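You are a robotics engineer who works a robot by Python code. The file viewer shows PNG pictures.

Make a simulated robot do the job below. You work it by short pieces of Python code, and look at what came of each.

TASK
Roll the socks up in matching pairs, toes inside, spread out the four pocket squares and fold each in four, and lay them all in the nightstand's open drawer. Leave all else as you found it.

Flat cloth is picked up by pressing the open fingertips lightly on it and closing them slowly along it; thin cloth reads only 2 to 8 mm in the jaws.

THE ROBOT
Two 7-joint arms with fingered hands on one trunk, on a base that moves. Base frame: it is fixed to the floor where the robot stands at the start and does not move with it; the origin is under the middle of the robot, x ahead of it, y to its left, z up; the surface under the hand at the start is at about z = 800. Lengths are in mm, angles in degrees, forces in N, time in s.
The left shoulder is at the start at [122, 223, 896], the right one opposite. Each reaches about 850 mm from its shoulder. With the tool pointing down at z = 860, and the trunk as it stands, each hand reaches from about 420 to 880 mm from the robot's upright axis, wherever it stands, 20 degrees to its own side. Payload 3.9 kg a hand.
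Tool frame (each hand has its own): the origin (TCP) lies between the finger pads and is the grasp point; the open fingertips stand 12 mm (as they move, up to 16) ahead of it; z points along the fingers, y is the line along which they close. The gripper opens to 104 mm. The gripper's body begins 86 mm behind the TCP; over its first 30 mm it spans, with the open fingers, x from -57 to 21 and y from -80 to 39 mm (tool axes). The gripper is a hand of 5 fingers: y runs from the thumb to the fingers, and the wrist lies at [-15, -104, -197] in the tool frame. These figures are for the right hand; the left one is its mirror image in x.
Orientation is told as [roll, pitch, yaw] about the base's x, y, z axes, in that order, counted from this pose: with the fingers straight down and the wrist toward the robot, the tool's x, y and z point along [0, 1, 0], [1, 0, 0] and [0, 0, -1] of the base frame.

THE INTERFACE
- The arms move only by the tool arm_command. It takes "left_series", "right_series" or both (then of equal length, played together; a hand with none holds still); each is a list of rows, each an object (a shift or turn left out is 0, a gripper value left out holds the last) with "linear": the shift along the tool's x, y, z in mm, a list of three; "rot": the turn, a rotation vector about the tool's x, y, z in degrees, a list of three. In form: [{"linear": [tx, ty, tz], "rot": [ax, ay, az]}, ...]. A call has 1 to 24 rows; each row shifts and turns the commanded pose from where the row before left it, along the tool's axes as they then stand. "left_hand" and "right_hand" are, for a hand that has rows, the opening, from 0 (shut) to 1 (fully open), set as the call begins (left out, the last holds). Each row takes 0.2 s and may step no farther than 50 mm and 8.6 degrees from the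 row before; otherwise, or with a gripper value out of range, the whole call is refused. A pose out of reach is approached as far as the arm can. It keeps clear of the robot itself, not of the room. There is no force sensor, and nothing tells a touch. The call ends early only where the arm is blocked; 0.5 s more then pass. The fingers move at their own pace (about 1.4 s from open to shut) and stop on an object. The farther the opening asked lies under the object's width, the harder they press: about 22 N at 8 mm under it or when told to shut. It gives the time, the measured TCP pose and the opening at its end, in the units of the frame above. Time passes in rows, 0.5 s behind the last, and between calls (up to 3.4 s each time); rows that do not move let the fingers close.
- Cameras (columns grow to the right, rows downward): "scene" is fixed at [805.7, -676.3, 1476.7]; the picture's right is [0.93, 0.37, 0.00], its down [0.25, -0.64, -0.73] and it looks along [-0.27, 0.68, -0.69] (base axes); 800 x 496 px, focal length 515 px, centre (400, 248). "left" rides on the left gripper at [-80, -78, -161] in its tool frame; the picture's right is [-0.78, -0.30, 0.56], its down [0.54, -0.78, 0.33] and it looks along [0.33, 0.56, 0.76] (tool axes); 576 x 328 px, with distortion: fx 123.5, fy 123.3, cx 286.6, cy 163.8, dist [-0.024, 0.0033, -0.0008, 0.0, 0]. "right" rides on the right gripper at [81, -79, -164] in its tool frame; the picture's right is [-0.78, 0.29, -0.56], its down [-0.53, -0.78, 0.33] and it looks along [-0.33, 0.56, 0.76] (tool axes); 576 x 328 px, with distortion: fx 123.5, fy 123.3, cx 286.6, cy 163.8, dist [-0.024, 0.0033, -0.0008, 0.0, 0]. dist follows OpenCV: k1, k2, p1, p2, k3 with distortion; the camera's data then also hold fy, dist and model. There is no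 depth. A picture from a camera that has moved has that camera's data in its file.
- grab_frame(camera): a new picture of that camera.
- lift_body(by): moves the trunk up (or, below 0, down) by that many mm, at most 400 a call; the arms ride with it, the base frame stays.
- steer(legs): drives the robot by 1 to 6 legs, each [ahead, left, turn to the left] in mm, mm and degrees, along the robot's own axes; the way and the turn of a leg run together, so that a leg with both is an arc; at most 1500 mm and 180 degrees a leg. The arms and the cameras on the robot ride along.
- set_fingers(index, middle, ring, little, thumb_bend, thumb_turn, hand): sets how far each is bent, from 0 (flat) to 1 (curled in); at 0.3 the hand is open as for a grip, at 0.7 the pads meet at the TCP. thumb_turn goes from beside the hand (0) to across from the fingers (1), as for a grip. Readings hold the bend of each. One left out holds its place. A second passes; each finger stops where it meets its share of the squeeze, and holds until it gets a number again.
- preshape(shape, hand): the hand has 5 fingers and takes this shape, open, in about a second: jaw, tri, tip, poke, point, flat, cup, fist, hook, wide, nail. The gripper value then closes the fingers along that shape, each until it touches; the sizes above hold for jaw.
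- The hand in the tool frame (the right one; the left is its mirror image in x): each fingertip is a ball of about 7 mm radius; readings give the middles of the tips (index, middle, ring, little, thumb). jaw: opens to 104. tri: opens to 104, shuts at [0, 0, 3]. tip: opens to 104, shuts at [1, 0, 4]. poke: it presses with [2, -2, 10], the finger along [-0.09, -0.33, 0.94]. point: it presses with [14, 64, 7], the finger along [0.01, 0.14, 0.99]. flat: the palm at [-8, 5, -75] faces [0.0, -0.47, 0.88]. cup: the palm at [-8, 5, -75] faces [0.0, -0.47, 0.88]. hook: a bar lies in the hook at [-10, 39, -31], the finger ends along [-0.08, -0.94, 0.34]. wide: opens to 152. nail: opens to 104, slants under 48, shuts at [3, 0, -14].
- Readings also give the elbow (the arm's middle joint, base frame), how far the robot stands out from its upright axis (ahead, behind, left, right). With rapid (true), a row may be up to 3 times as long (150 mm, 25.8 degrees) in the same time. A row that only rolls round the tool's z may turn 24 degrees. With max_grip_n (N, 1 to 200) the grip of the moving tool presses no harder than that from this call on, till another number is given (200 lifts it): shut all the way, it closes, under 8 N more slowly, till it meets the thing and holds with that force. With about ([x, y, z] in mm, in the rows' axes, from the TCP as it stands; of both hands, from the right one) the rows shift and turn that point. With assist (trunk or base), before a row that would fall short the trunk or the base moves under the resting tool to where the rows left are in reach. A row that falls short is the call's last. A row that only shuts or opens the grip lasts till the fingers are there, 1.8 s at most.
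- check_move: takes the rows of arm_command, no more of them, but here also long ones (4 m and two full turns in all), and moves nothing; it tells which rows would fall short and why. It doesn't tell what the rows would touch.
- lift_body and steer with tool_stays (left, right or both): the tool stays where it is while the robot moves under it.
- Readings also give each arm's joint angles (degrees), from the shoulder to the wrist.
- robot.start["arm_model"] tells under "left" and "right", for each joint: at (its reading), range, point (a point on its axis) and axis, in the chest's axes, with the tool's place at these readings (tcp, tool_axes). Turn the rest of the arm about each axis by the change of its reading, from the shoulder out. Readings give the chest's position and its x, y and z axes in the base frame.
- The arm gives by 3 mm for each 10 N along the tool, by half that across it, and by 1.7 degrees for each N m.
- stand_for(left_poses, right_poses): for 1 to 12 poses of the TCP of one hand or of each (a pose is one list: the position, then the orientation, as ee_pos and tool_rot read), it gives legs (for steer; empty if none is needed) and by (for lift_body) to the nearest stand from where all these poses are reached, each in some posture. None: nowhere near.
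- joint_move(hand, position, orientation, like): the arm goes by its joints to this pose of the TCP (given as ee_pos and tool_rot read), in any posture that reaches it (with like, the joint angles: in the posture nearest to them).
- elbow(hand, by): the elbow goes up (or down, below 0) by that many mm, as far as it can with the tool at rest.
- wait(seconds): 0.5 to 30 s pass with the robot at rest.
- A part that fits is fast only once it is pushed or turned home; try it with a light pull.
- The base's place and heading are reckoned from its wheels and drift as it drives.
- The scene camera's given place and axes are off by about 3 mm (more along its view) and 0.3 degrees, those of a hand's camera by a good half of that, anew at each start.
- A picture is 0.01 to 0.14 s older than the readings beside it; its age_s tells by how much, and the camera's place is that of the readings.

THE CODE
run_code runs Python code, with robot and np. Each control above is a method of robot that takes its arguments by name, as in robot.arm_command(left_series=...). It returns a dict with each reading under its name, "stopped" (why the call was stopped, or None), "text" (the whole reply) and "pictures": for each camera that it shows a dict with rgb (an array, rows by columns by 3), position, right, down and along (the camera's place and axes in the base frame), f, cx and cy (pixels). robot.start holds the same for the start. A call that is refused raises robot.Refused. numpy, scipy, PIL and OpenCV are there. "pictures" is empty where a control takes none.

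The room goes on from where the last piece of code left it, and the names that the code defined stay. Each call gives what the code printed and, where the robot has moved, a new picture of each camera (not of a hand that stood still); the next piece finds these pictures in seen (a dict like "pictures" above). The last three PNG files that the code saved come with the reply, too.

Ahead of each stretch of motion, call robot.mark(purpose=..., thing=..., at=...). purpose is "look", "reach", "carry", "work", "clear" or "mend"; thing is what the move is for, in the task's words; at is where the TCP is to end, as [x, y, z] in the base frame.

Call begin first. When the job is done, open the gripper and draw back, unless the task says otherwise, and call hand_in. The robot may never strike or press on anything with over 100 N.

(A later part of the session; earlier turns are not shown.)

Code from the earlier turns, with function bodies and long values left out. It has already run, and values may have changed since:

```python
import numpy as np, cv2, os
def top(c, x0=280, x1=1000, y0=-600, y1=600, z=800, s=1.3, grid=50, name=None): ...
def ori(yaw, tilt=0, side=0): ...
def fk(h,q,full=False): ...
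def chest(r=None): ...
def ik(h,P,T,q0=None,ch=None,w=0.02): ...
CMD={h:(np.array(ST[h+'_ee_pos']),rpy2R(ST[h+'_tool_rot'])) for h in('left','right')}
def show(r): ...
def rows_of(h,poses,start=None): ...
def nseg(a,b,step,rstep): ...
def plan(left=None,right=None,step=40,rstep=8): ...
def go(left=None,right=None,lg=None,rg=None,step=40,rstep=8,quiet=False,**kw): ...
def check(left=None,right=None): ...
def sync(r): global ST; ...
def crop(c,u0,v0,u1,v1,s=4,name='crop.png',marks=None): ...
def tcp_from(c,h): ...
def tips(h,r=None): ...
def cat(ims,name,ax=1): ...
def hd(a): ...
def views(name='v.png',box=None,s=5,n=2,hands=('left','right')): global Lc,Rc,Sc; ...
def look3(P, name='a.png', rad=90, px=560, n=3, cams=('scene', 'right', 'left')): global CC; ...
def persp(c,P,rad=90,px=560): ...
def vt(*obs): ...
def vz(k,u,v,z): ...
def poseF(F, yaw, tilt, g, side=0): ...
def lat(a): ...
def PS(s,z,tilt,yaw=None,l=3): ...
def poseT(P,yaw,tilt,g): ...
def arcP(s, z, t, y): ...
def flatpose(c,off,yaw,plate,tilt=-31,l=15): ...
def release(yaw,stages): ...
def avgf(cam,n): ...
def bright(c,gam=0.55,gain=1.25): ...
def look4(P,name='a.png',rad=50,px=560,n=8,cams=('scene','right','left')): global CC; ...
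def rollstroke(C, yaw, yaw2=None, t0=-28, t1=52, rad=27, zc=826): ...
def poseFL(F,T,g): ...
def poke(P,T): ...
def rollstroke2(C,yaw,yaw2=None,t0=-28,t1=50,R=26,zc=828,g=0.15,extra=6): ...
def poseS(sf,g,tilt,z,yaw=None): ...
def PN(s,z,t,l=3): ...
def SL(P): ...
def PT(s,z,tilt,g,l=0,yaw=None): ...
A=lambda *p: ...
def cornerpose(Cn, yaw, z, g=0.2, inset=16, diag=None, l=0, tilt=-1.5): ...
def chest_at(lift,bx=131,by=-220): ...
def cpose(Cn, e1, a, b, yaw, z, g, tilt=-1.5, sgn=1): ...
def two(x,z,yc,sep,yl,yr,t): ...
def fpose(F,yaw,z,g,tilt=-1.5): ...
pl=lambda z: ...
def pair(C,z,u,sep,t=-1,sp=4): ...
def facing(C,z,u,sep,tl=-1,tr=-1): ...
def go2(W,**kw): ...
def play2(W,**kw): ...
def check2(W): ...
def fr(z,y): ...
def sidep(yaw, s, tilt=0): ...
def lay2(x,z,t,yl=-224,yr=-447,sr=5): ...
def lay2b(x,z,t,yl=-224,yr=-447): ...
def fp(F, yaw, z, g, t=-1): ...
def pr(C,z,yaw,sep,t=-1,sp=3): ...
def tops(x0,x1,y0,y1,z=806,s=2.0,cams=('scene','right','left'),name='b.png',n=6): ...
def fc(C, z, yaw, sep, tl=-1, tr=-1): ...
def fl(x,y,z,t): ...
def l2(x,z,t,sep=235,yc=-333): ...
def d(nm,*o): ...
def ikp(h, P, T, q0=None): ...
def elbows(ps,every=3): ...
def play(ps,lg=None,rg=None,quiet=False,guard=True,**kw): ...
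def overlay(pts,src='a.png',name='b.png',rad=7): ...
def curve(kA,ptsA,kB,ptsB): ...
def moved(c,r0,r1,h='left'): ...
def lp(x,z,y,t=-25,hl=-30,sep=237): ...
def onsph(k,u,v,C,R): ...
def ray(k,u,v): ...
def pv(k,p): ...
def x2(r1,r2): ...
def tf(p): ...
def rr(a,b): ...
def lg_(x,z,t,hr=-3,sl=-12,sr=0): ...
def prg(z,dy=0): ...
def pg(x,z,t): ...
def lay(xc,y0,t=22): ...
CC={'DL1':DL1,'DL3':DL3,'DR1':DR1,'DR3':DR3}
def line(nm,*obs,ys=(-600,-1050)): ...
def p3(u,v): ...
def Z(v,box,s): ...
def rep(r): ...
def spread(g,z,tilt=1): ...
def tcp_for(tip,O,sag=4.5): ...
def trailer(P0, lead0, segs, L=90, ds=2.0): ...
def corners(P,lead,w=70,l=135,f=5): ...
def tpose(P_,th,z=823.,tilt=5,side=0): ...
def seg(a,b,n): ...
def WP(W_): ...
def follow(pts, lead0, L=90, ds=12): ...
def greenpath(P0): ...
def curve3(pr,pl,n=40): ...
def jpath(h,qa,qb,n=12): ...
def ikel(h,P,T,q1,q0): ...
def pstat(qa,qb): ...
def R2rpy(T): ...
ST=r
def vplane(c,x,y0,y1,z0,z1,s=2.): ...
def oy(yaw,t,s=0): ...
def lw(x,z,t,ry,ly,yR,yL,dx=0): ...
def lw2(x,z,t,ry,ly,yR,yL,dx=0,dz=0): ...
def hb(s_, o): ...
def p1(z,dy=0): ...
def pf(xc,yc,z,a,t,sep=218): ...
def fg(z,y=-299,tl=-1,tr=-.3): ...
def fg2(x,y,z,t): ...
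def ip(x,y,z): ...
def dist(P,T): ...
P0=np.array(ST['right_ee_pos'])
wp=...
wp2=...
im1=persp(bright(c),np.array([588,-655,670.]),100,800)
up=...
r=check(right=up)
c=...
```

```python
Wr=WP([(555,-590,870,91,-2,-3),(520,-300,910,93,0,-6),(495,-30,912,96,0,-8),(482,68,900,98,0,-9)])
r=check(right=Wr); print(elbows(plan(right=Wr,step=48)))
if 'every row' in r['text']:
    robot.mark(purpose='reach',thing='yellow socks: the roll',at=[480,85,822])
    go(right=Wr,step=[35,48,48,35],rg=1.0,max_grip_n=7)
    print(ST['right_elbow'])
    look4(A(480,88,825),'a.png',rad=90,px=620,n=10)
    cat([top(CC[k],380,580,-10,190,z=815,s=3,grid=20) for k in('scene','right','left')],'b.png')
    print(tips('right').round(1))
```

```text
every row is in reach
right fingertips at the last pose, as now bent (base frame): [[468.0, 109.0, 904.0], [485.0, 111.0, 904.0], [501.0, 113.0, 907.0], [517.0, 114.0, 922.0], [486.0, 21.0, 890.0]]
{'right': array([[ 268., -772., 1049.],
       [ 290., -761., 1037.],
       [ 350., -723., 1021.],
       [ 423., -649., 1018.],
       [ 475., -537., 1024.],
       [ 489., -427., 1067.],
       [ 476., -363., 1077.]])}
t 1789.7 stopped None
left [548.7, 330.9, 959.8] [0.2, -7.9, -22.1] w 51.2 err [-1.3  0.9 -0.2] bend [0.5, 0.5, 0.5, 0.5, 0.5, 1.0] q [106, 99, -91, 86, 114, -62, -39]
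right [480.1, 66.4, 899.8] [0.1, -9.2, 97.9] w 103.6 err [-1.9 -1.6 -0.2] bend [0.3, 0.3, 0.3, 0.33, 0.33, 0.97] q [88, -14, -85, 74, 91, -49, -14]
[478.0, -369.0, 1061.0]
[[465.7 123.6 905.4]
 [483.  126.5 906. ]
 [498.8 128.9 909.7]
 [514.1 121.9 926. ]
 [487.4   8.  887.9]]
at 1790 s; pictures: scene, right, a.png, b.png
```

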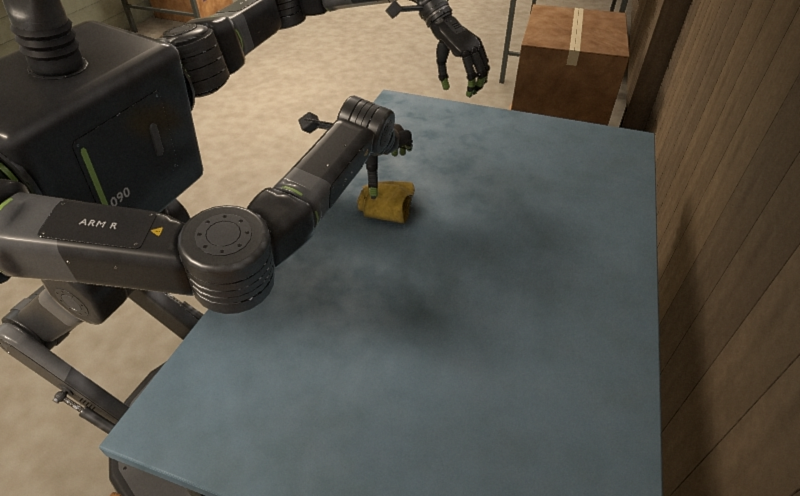

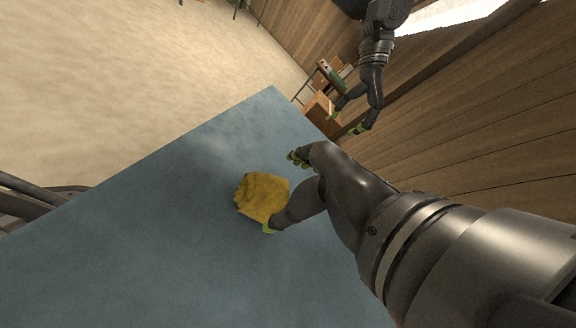

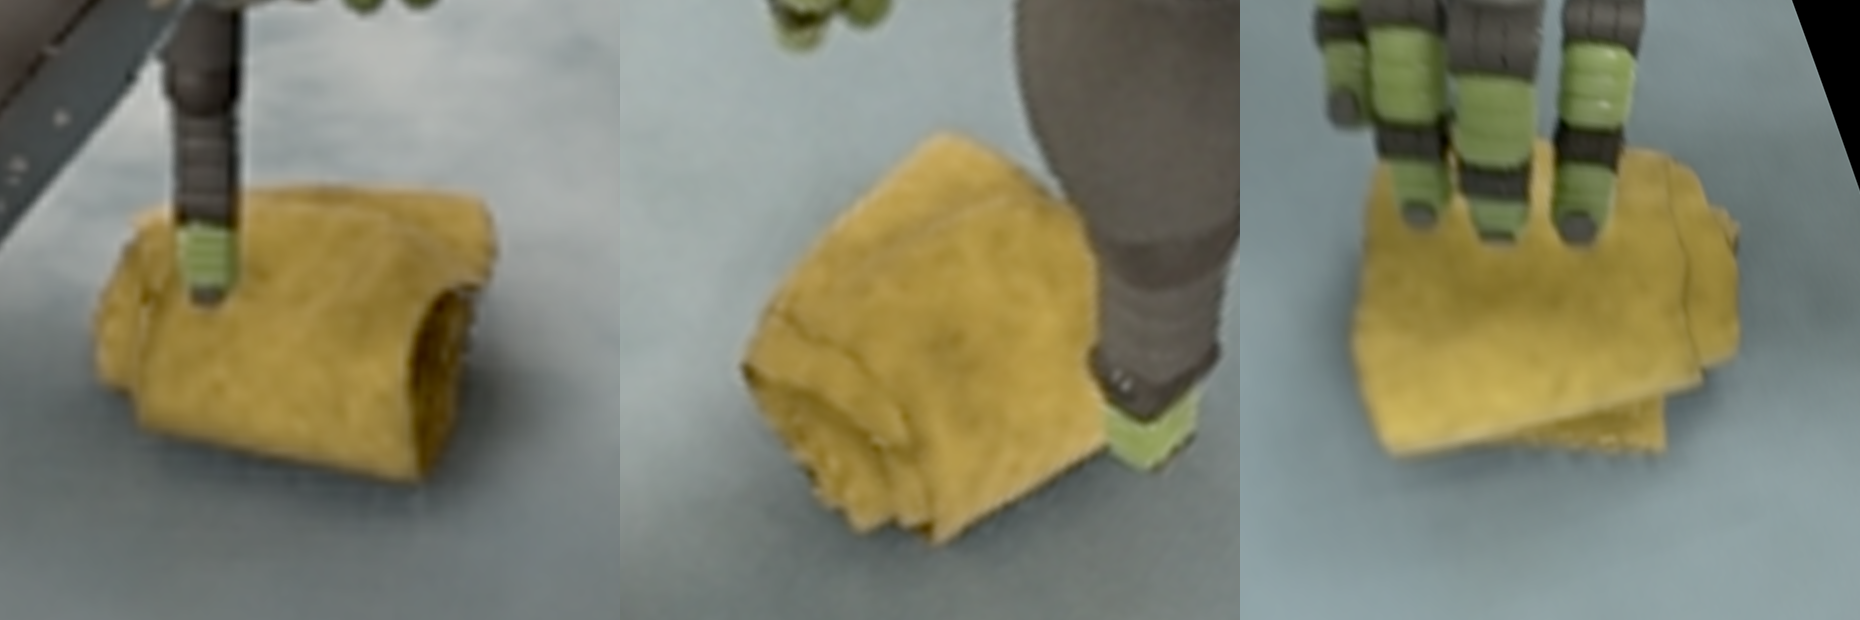

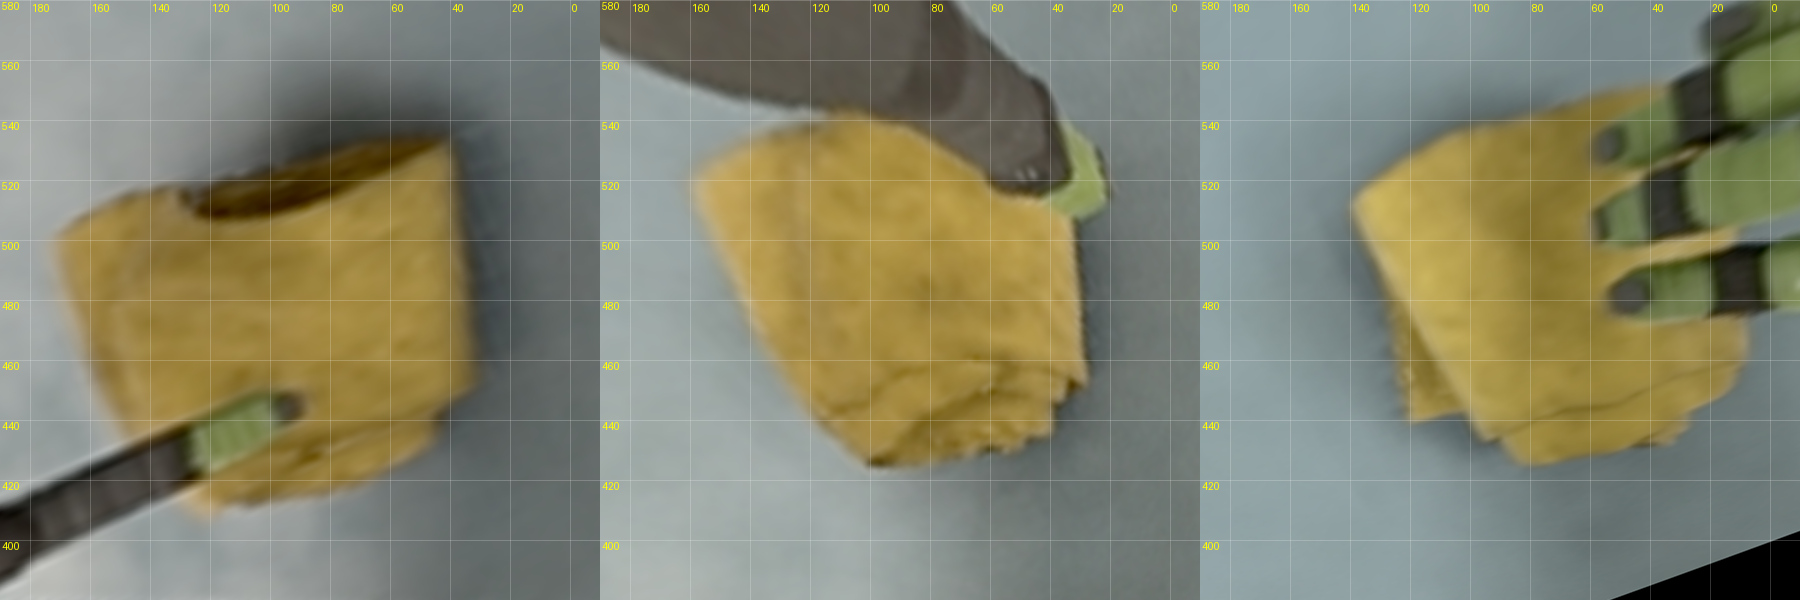

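```python
Tq=ori(105,-6); Pq=A(483,82,821)
W_=[(A(483,81,872),ori(103,-7)),(Pq+A(0,0,18),Tq),(Pq,Tq)]
r=check(right=W_)
if 'every row' in r['text']:
    go(right=W_,step=[15,16,9],max_grip_n=7); print(tips('right').round(1))
    play(dict(right=[(Pq,Tq)]*3+[(Pq+A(0,0,1),Tq)]*4),rg=.18,max_grip_n=7); print(tips('right').round(1))
    look4(A(482,82,830),'b.png',rad=90,px=620,n=4)
    robot.mark(purpose='carry',thing='yellow socks: the roll',at=[466,-665,674])
    go(right=[(Pq+A(0,-2,10),Tq),(Pq+A(2,-18,40),ori(103,-7)),(Pq+A(4,-55,76),ori(100,-8))],step=[6,14,20],max_grip_n=7)
    look4(CMD['right'][0]-A(0,0,35),'a.png',rad=100,px=620,n=6)
```

```text
every row is in reach
right fingertips at the last pose, as now bent (base frame): [[460.0, 135.0, 825.0], [476.0, 140.0, 824.0], [492.0, 144.0, 828.0], [508.0, 141.0, 845.0], [496.0, 22.0, 813.0]]
t 1792.2 stopped None
left [548.7, 331.0, 959.7] [0.2, -7.9, -22.1] w 51.2 err [-1.3  1.  -0.3] bend [0.5, 0.5, 0.5, 0.5, 0.5, 1.0] q [106, 99, -91, 87, 114, -62, -39]
right [480.9, 80.4, 820.8] [0.1, -6.3, 104.8] w 103.6 err [-2.1 -1.6 -0.2] bend [0.3, 0.3, 0.3, 0.33, 0.33, 0.97] q [80, -20, -88, 60, 95, -50, -33]
[[459.7 135.7 823.4]
 [476.5 140.7 824. ]
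 [491.8 145.1 827.7]
 [507.7 140.8 844.4]
 [495.3  22.8 811.9]]
t 1794.1 stopped None
left [548.6, 331.0, 959.8] [0.2, -7.9, -22.1] w 51.2 err [-1.4  1.  -0.2] bend [0.5, 0.5, 0.5, 0.5, 0.5, 1.0] q [106, 99, -91, 87, 114, -62, -39]
right [481.3, 79.5, 822.5] [0.1, -6.3, 104.8] w 21.4 err [-1.7 -2.5  0.5] bend [0.64, 0.64, 0.66, 0.67, 0.61, 1.0] q [80, -20, -88, 61, 95, -50, -33]
[[471.8  92.5 819.5]
 [487.6  98.3 820.4]
 [505.6  97.7 824. ]
 [519.7 101.4 835.5]
 [484.5  62.5 818.6]]
t 1796.3 stopped None
left [548.8, 331.1, 959.7] [0.2, -7.9, -22.1] w 51.2 err [-1.2  1.1 -0.3] bend [0.5, 0.5, 0.5, 0.5, 0.5, 1.0] q [106, 99, -91, 86, 114, -62, -39]
right [485.9, 24.3, 897.0] [0.2, -8.4, 100.2] w 15.5 err [-1.1 -2.7  0. ] bend [0.63, 0.64, 0.68, 0.69, 0.62, 1.0] q [88, -7, -85, 81, 94, -50, -18]
at 1796 s; pictures: scene, right, b.png, a.png
```

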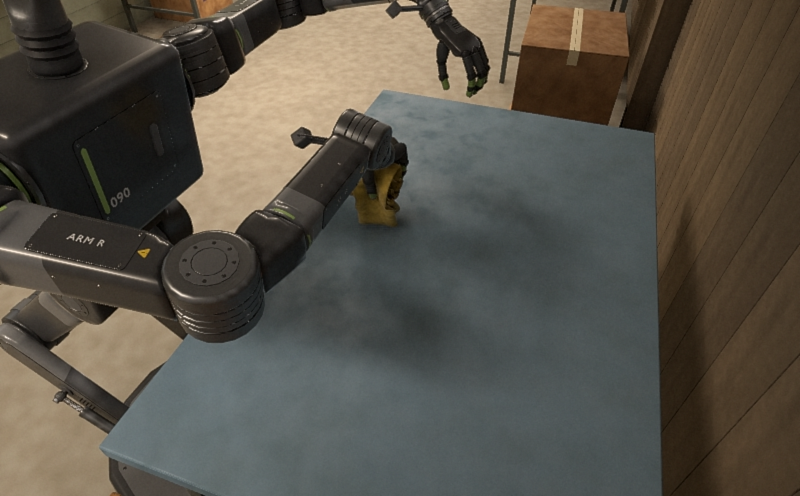

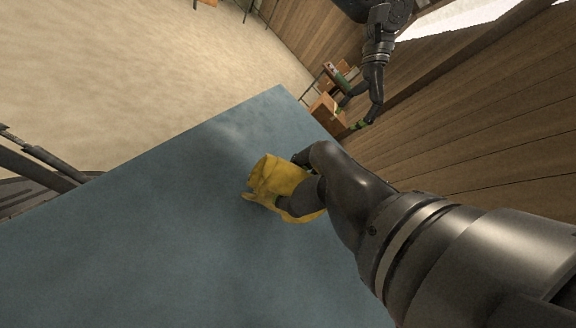

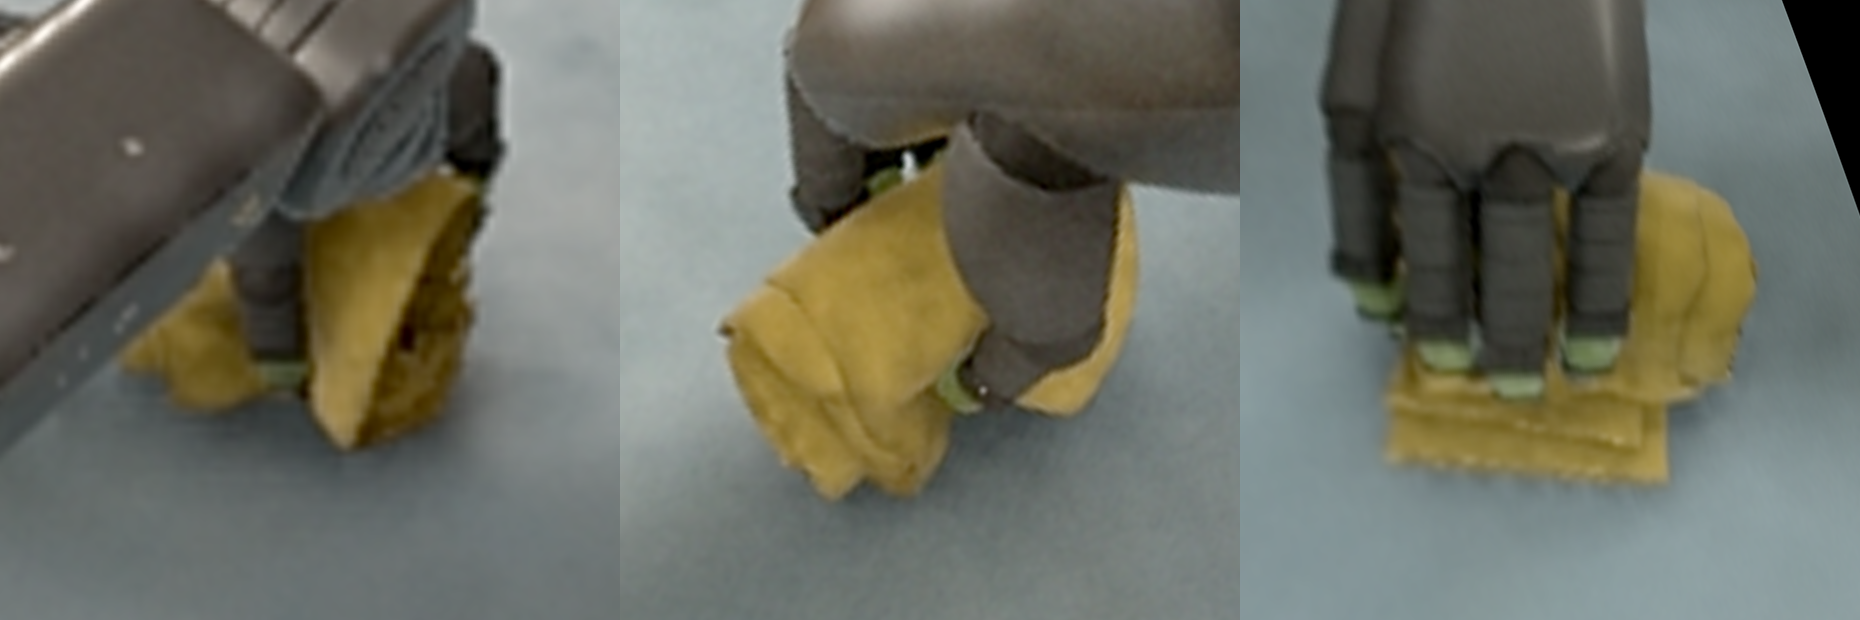

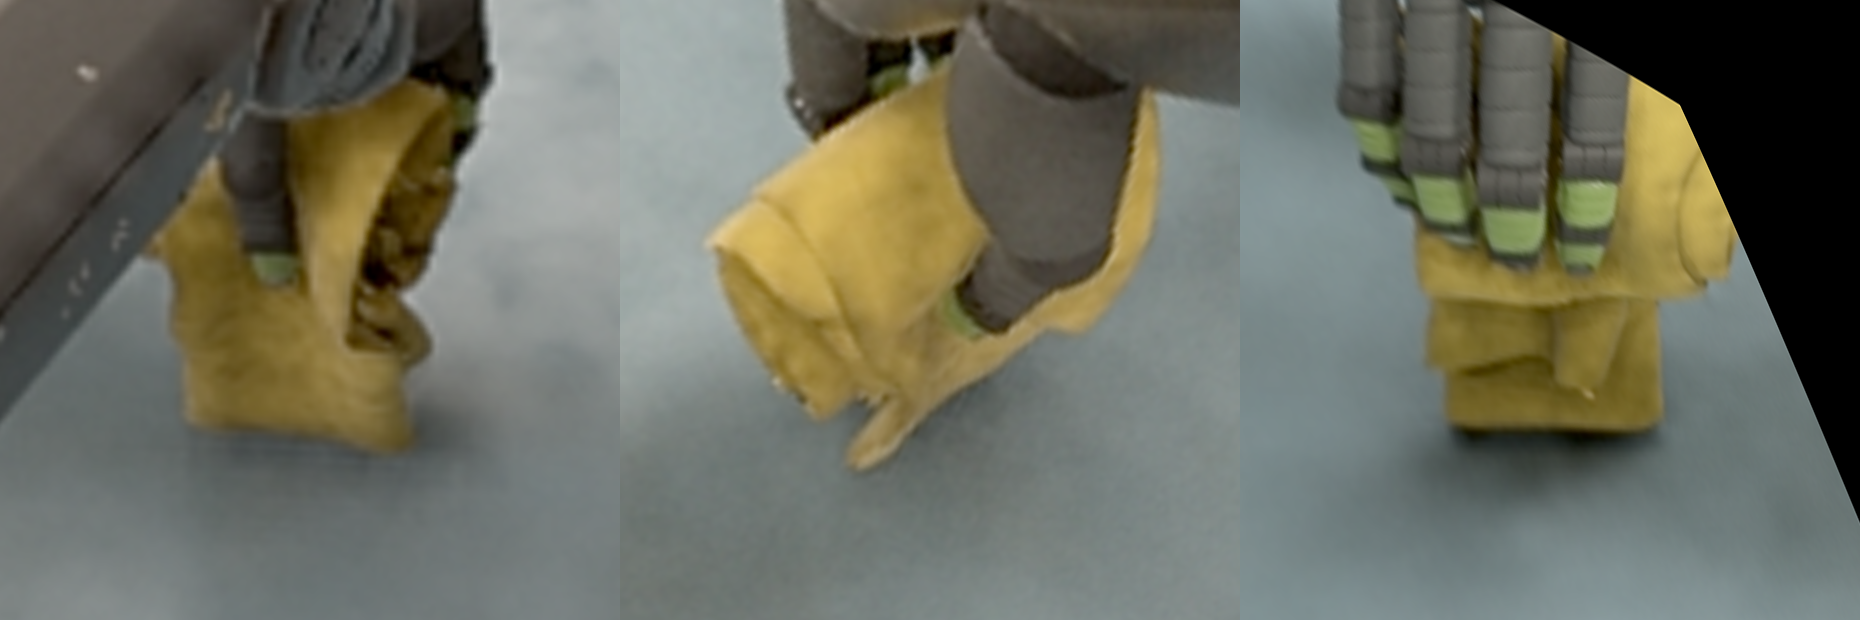

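```python
P0=np.array(ST['right_ee_pos'])
for nm,o in dict(near=(('scene',190,425),('right',855,468),('left',1660,425)),far=(('scene',405,447),('left',1450,425)),inner=(('scene',425,355),('left',1430,362)),endx=(('right',712,243),('scene',215,170))).items():
    p,e=vt(*o);print(nm,(p-P0).round(),e)
print((tips('right')-P0).round())
```

```text
near [-37.  -9. -91.] [2.1, 2.1, 1.3]
far [ 34.  11. -88.] [1.6, 1.6]
inner [ 37.  17. -52.] [1.2, 1.2]
endx [-53.  48. -23.] [2.7, 2.7]
[[ -8.  14.  -2.]
 [  8.  17.  -2.]
 [ 25.  15.   1.]
 [ 41.  16.  13.]
 [  3. -18.  -6.]]
at 1796 s; pictures: none, as the robot has not moved
```

```python
wp=WP([(486,-60,925,98,0,-9),(478,-440,925,94,1,-11),(470,-565,915,93,2,-13),(468,-615,865,92,3,-16),(468,-626,800,92,4,-18),(468,-627,756,92,4,-18)])
wp2=WP([(468,-638,741,92,4,-18),(468,-662,720,92,4,-17),(468,-686,699,92,4,-15),(468,-702,683,92,4,-12),(468,-700,676,92,3,-9),(468,-688,674,92,2,-4)])
r=check(right=wp+wp2); print(elbows(plan(right=wp+wp2)))
print([(w[0]+w[1]@np.array([81,-79,-164])).round().tolist() for w in wp2])
if 'every row' in r['text']:
    go(right=wp,step=[28,45,34,25,20,15],max_grip_n=7)
    c=avgf('right',10)
    persp(bright(c),np.array([468,-630,700.]),120,800).save('a.png')
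```

```text
every row is in reach
right fingertips at the last pose, as now bent (base frame): [[459.0, -674.0, 667.0], [476.0, -674.0, 666.0], [493.0, -678.0, 669.0], [509.0, -679.0, 681.0], [466.0, -709.0, 664.0]]
{'right': array([[ 490., -431., 1069.],
       [ 483., -526., 1052.],
       [ 437., -630., 1029.],
       [ 359., -711., 1015.],
       [ 276., -758., 1017.],
       [ 220., -777., 1030.],
       [ 194., -780., 1027.],
       [ 202., -768.,  990.],
       [ 219., -760.,  976.],
       [ 229., -756.,  972.],
       [ 216., -760.,  976.]])}
[[401.0, -766.0, 878.0], [401.0, -788.0, 859.0], [401.0, -807.0, 842.0], [401.0, -816.0, 832.0], [399.0, -806.0, 830.0], [396.0, -781.0, 835.0]]
t 1803.5 stopped None
left [548.0, 330.0, 960.7] [0.3, -8.0, -22.1] w 51.2 err [-2.   0.   0.7] bend [0.5, 0.5, 0.5, 0.5, 0.5, 1.0] q [106, 99, -91, 86, 114, -62, -39]
right [466.5, -628.5, 751.8] [4.3, -18.2, 90.6] w 15.5 err [-1.5 -1.5 -4.2] bend [0.63, 0.64, 0.69, 0.69, 0.62, 1.0] q [58, 78, -80, 82, 144, -76, -110]
at 1804 s; pictures: scene, right, a.png
```

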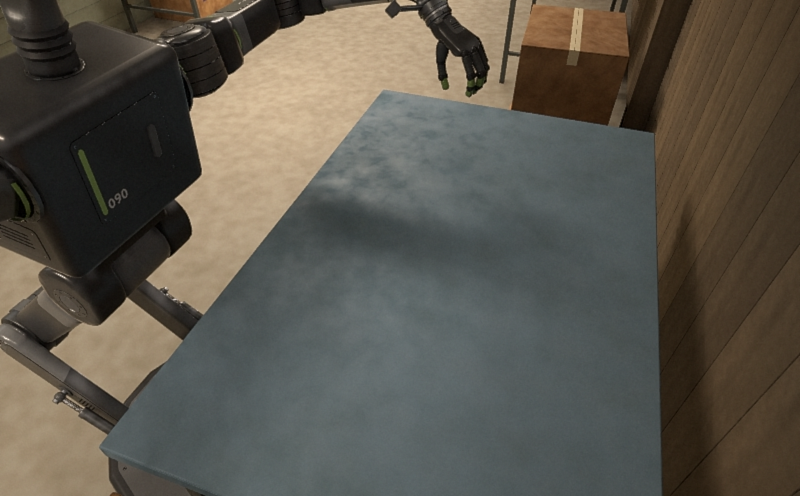

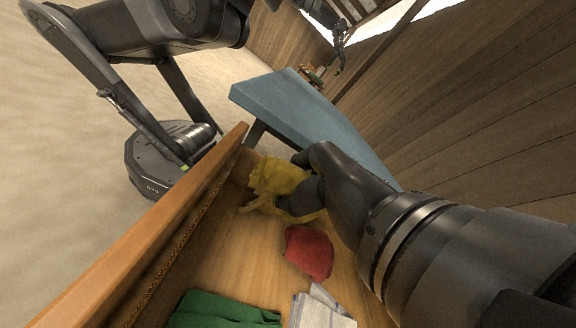

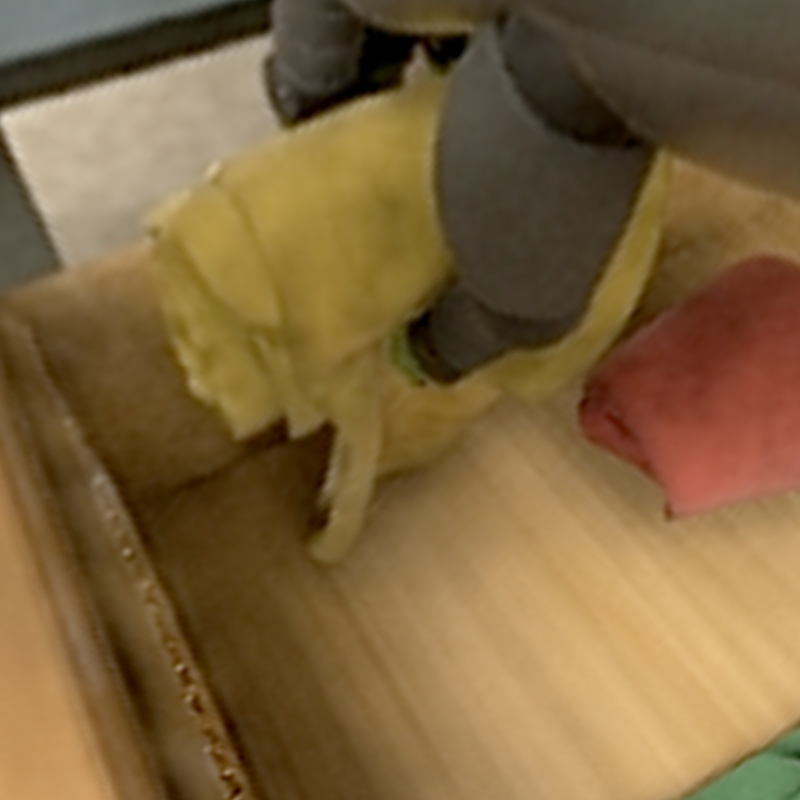

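```python
import datetime
print(CMD['right'] if isinstance(CMD,dict) else CMD)
print(wp2)
import inspect
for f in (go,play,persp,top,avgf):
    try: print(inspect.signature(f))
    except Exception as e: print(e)
c=avgf('right',6)
from PIL import Image
Image.fromarray(np.clip(bright(c)['rgb'],0,255).astype(np.uint8)).resize((1152,656)).save('now.png')
```

```text
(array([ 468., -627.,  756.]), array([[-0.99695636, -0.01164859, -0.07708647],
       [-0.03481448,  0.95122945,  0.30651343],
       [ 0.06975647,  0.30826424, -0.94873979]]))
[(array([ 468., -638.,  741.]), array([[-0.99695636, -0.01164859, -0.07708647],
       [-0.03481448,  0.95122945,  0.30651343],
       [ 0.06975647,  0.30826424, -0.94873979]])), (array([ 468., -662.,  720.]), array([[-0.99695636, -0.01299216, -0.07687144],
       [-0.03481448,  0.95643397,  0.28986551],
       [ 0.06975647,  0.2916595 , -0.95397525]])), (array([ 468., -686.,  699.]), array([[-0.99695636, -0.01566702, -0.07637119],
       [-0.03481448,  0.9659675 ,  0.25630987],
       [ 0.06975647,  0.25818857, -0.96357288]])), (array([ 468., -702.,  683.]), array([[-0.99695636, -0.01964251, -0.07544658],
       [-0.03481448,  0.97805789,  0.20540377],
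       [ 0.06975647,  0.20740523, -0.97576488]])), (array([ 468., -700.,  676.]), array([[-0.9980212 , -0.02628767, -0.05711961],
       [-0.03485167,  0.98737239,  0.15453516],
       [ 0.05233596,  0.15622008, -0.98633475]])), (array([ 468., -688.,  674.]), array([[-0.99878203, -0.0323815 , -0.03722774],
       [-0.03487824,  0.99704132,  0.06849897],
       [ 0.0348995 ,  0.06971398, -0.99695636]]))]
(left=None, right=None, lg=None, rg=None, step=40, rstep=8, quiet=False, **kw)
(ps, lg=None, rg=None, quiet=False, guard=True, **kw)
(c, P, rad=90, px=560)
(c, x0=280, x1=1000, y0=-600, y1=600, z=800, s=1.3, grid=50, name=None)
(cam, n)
at 1804 s; pictures: now.png
```

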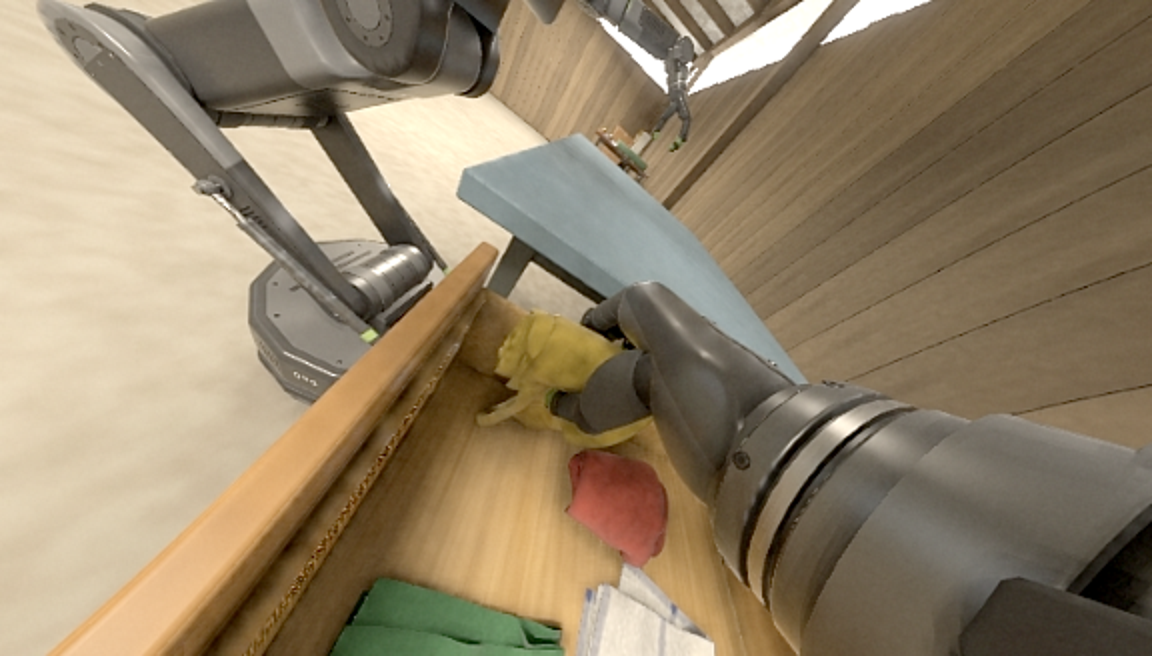

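```python
robot.mark(purpose='carry',thing='yellow sock roll',at=[468,-688,674])
r=go(right=wp2,step=[8,12,12,10,7,7],rstep=5,max_grip_n=7)
c=avgf('right',12)
b=bright(c)
Image.fromarray(np.clip(b['rgb'],0,255).astype(np.uint8)).resize((1152,656)).save('now.png')
im=persp(b,np.array([468,-675,665.]),110,640)
print(type(im))
try:
    im.save('p.png')
except Exception as e:
    Image.fromarray(np.clip(im,0,255).astype(np.uint8)).save('p.png')
```

```text
t 1807.9 stopped None
left [547.8, 330.1, 960.5] [0.3, -7.9, -22.1] w 51.2 err [-2.2  0.1  0.5] bend [0.5, 0.5, 0.5, 0.5, 0.5, 1.0] q [106, 99, -91, 86, 114, -62, -39]
right [465.9, -688.7, 669.4] [2.1, -4.5, 91.8] w 15.5 err [-2.1 -0.7 -4.6] bend [0.64, 0.64, 0.69, 0.69, 0.62, 1.0] q [53, 74, -81, 73, 134, -69, -116]
<class 'PIL.Image.Image'>
at 1808 s; pictures: scene, right, now.png, p.png
```

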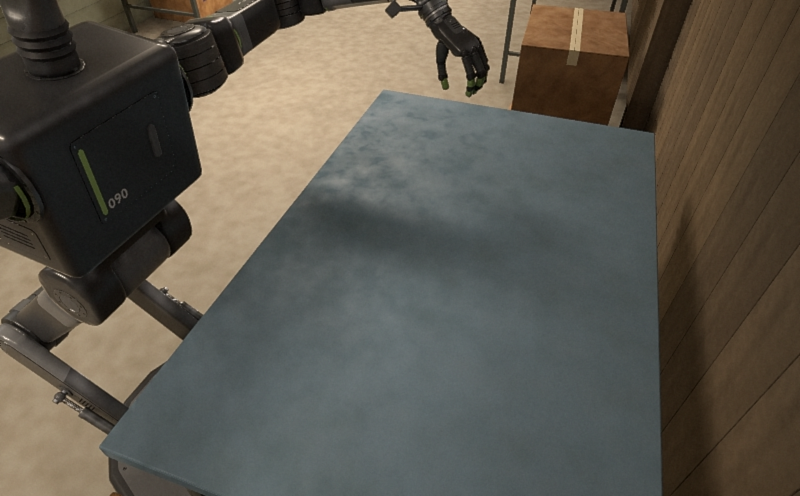

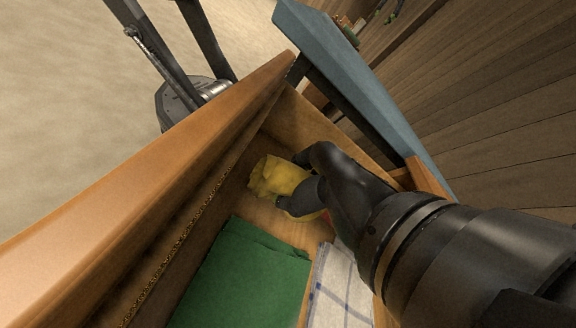

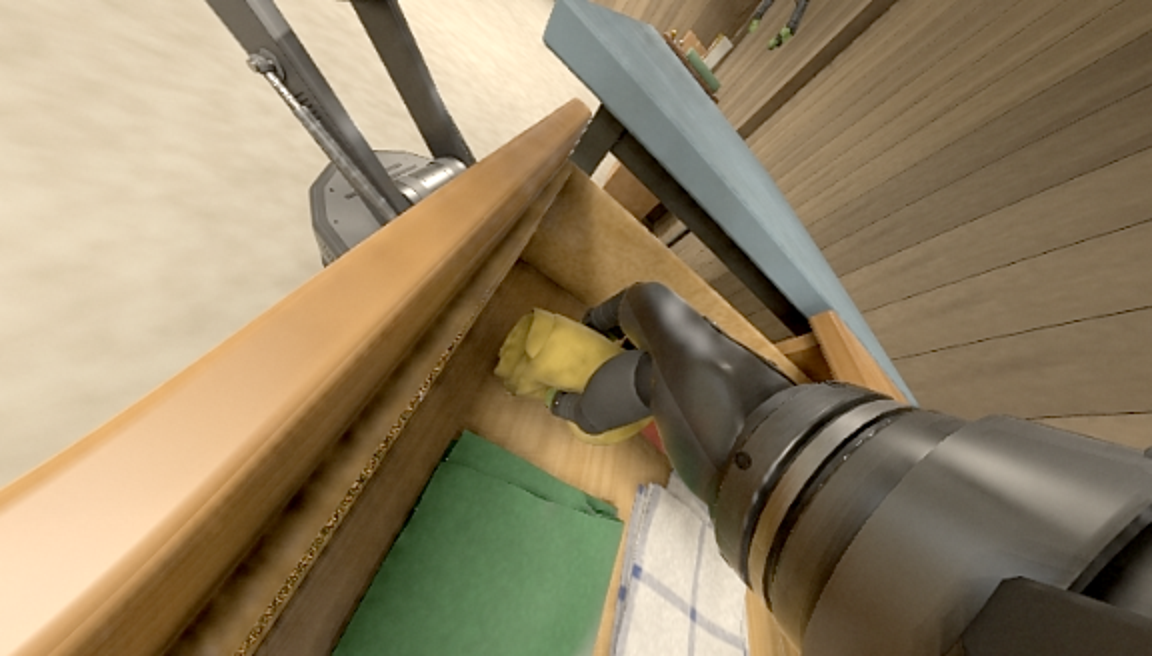

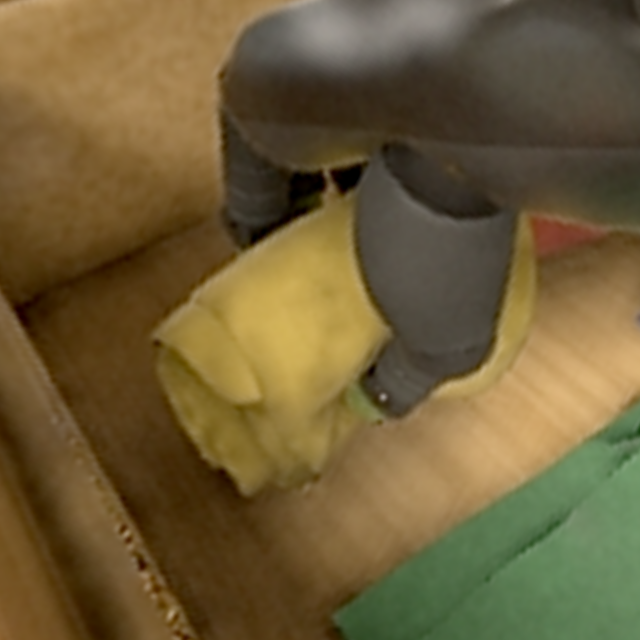

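```python
robot.mark(purpose='clear',thing='yellow sock roll',at=[468,-688,840])
zs=[674,675,677,681,689,703,725,760,800,840]
up=WP([(468,-688,z,92,2,-4-2*i/9) for i,z in enumerate(zs)])
r=play(dict(right=up),rg=.72,max_grip_n=7)
c=avgf('right',14)
b=bright(c)
Image.fromarray(np.clip(b['rgb'],0,255).astype(np.uint8)).resize((1152,656)).save('now.png')
persp(b,np.array([468,-680,665.]),110,640).save('p.png')
top(b,380,760,-1060,-540,z=660,s=1.6,grid=20,name='t.png')
```

```text
t 1811.1 stopped None
left [547.8, 330.0, 960.5] [0.3, -7.9, -22.1] w 51.2 err [-2.2  0.   0.5] bend [0.5, 0.5, 0.5, 0.5, 0.5, 1.0] q [106, 99, -91, 86, 114, -62, -39]
right [466.1, -690.3, 835.4] [2.1, -6.2, 91.8] w 74.6 err [-1.9 -2.3 -4.6] bend [0.41, 0.41, 0.41, 0.44, 0.42, 0.99] q [63, 87, -70, 87, 132, -84, -99]
at 1811 s; pictures: scene, right, now.png, p.png, t.png
```

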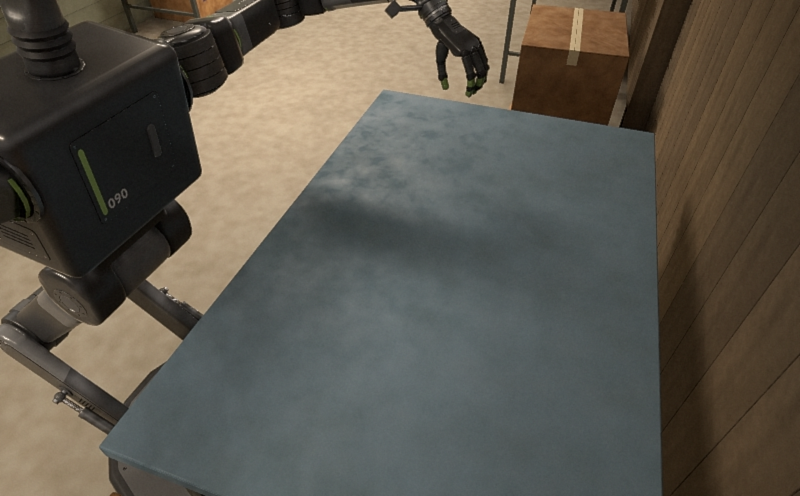

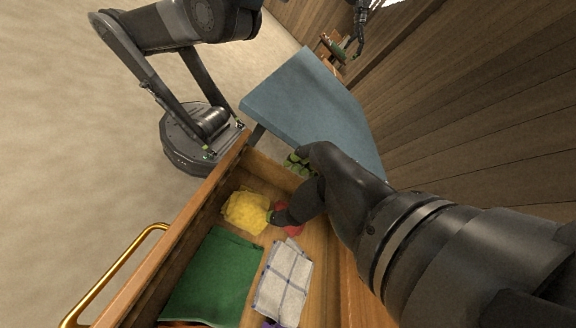

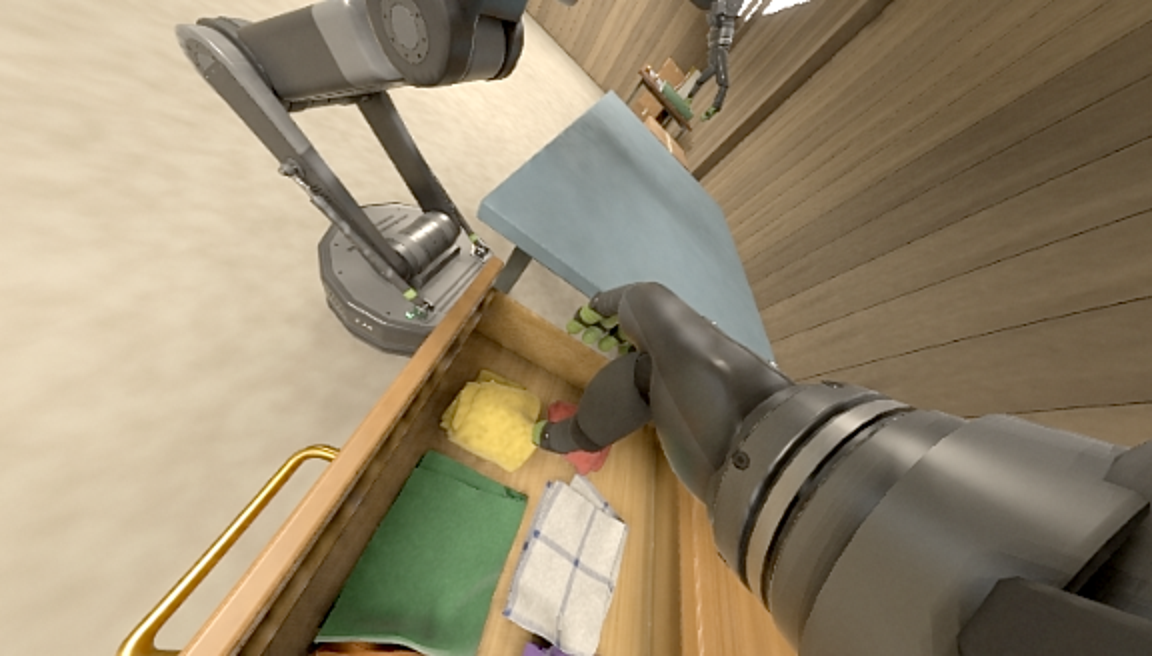

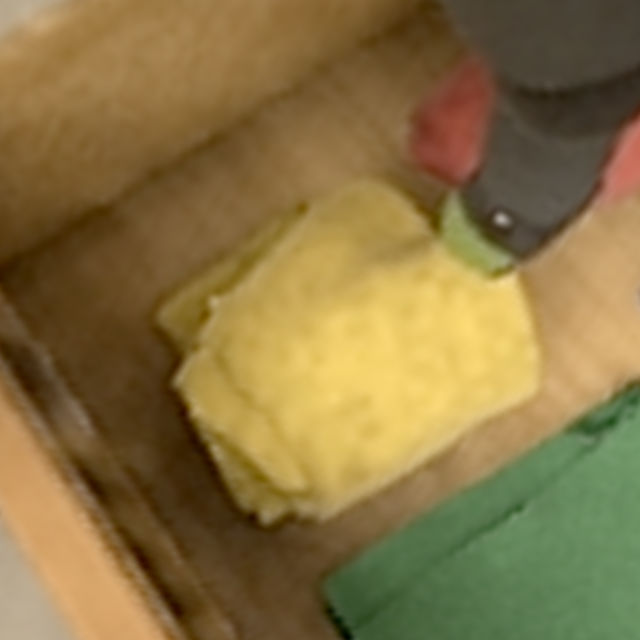

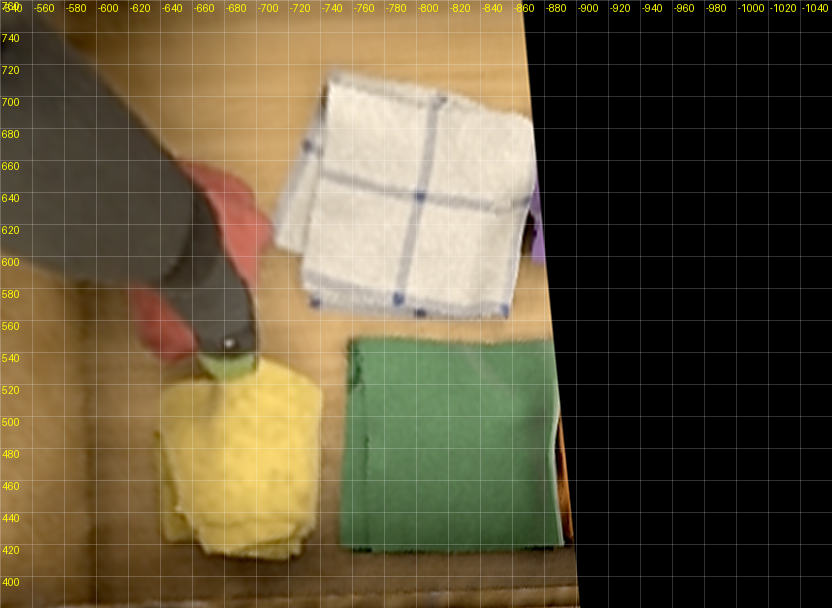

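```python
c=avgf('right',30)
b=bright(c)
print(c['position'])
persp(b,np.array([470,-690,662.]),85,800).save('p.png')
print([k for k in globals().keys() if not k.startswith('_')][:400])
```

```text
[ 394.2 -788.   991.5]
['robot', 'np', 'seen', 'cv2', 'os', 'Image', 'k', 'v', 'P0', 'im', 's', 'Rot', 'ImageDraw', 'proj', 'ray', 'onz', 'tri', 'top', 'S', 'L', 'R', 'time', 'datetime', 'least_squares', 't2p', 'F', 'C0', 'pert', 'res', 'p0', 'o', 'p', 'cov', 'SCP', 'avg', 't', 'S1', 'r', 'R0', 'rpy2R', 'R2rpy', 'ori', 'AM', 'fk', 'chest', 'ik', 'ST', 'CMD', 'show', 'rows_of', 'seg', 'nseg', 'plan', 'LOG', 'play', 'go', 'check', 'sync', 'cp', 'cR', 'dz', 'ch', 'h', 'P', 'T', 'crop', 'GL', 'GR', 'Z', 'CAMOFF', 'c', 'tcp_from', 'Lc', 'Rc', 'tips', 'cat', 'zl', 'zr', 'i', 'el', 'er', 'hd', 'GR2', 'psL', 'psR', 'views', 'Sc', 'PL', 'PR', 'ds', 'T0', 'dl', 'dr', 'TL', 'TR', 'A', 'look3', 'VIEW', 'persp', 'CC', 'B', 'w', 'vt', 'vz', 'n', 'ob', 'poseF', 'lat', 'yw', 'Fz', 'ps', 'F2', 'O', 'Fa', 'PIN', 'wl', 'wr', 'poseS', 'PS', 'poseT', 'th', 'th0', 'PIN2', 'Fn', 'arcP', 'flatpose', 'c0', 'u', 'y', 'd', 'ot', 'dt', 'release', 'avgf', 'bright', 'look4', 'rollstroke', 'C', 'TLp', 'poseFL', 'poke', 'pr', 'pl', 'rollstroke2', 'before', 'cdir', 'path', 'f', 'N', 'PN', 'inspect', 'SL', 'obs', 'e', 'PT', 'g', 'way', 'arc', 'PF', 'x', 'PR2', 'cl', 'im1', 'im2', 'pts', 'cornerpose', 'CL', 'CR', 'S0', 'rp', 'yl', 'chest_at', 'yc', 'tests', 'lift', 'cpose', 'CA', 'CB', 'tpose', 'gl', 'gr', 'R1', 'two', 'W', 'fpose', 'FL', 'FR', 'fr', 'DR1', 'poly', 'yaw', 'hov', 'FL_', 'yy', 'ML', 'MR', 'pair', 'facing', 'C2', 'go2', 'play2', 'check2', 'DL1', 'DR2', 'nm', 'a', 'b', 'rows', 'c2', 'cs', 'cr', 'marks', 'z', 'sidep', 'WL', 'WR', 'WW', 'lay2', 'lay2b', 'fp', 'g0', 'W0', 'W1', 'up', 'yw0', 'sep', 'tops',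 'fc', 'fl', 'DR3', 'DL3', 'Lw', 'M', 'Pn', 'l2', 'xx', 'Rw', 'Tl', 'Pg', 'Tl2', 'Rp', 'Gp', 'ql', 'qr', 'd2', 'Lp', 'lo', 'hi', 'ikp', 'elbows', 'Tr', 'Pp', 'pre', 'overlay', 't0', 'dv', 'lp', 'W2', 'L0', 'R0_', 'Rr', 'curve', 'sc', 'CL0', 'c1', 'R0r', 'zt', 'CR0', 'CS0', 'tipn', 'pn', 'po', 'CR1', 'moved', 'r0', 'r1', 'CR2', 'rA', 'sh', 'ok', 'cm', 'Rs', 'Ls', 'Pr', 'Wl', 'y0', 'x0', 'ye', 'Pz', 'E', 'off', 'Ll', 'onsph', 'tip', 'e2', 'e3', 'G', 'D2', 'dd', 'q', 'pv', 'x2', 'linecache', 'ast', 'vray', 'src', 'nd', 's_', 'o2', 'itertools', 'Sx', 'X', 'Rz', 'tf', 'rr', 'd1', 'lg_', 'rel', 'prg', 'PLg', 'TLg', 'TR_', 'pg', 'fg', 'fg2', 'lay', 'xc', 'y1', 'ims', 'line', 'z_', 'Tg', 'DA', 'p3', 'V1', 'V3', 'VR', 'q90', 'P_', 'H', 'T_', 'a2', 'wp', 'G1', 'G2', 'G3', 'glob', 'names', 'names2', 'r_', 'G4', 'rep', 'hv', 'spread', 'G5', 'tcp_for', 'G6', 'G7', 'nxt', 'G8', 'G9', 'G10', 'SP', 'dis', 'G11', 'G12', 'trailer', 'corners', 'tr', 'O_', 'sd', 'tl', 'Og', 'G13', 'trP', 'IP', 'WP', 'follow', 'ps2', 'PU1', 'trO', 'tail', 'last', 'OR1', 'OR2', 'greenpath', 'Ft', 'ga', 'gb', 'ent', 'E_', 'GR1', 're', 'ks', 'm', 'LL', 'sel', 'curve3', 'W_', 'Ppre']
at 1811 s; pictures: p.png
```

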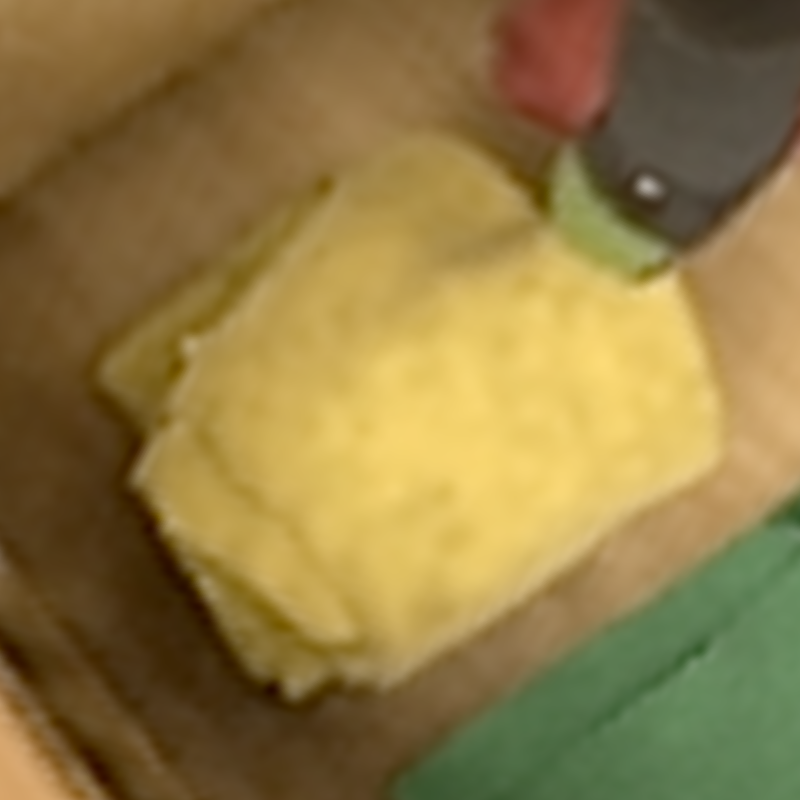

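```python
import glob,os
fs=sorted(glob.glob('*.png'),key=os.path.getmtime)
print(os.getcwd(),len(fs))
for f in fs[-40:]: print(f,datetime.datetime.utcfromtimestamp(os.path.getmtime(f)).time())
# stored camera frames
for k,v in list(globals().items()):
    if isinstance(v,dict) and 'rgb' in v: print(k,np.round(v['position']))
```

```text
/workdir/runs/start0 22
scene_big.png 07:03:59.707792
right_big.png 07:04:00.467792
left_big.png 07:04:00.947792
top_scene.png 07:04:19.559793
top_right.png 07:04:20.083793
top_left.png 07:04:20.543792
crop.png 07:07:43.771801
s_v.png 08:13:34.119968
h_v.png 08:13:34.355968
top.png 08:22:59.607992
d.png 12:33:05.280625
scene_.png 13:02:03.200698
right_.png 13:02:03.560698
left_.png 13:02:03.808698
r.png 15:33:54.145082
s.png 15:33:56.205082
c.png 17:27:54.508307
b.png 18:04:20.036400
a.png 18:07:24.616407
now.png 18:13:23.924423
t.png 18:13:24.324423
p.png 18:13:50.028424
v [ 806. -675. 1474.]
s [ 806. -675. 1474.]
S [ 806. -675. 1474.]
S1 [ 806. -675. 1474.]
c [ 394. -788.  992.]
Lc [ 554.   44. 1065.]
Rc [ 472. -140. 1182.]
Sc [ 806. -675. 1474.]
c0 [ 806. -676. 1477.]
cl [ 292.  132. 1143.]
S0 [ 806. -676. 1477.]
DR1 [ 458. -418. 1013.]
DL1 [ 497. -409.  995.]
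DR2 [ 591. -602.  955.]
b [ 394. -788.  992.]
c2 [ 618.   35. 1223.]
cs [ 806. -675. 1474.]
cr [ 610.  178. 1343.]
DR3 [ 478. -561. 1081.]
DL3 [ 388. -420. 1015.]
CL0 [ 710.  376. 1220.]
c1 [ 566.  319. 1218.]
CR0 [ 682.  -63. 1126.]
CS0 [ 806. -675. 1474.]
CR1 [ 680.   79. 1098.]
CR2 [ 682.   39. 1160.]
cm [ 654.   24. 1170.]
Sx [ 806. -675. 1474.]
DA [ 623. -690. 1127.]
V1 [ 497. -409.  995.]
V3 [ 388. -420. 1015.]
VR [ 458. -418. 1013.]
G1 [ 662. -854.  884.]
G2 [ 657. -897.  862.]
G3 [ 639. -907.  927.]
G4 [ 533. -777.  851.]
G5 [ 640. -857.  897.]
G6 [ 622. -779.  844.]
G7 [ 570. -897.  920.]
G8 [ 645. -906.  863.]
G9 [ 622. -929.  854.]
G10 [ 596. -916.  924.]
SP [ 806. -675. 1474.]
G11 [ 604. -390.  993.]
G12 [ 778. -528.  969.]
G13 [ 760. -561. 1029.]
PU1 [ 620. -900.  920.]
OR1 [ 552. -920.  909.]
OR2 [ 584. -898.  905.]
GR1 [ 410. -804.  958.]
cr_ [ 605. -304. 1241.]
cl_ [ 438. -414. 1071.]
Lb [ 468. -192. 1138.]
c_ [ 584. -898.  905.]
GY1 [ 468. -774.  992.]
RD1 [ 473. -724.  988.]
at 1811 s; pictures: none, as the robot has not moved
```

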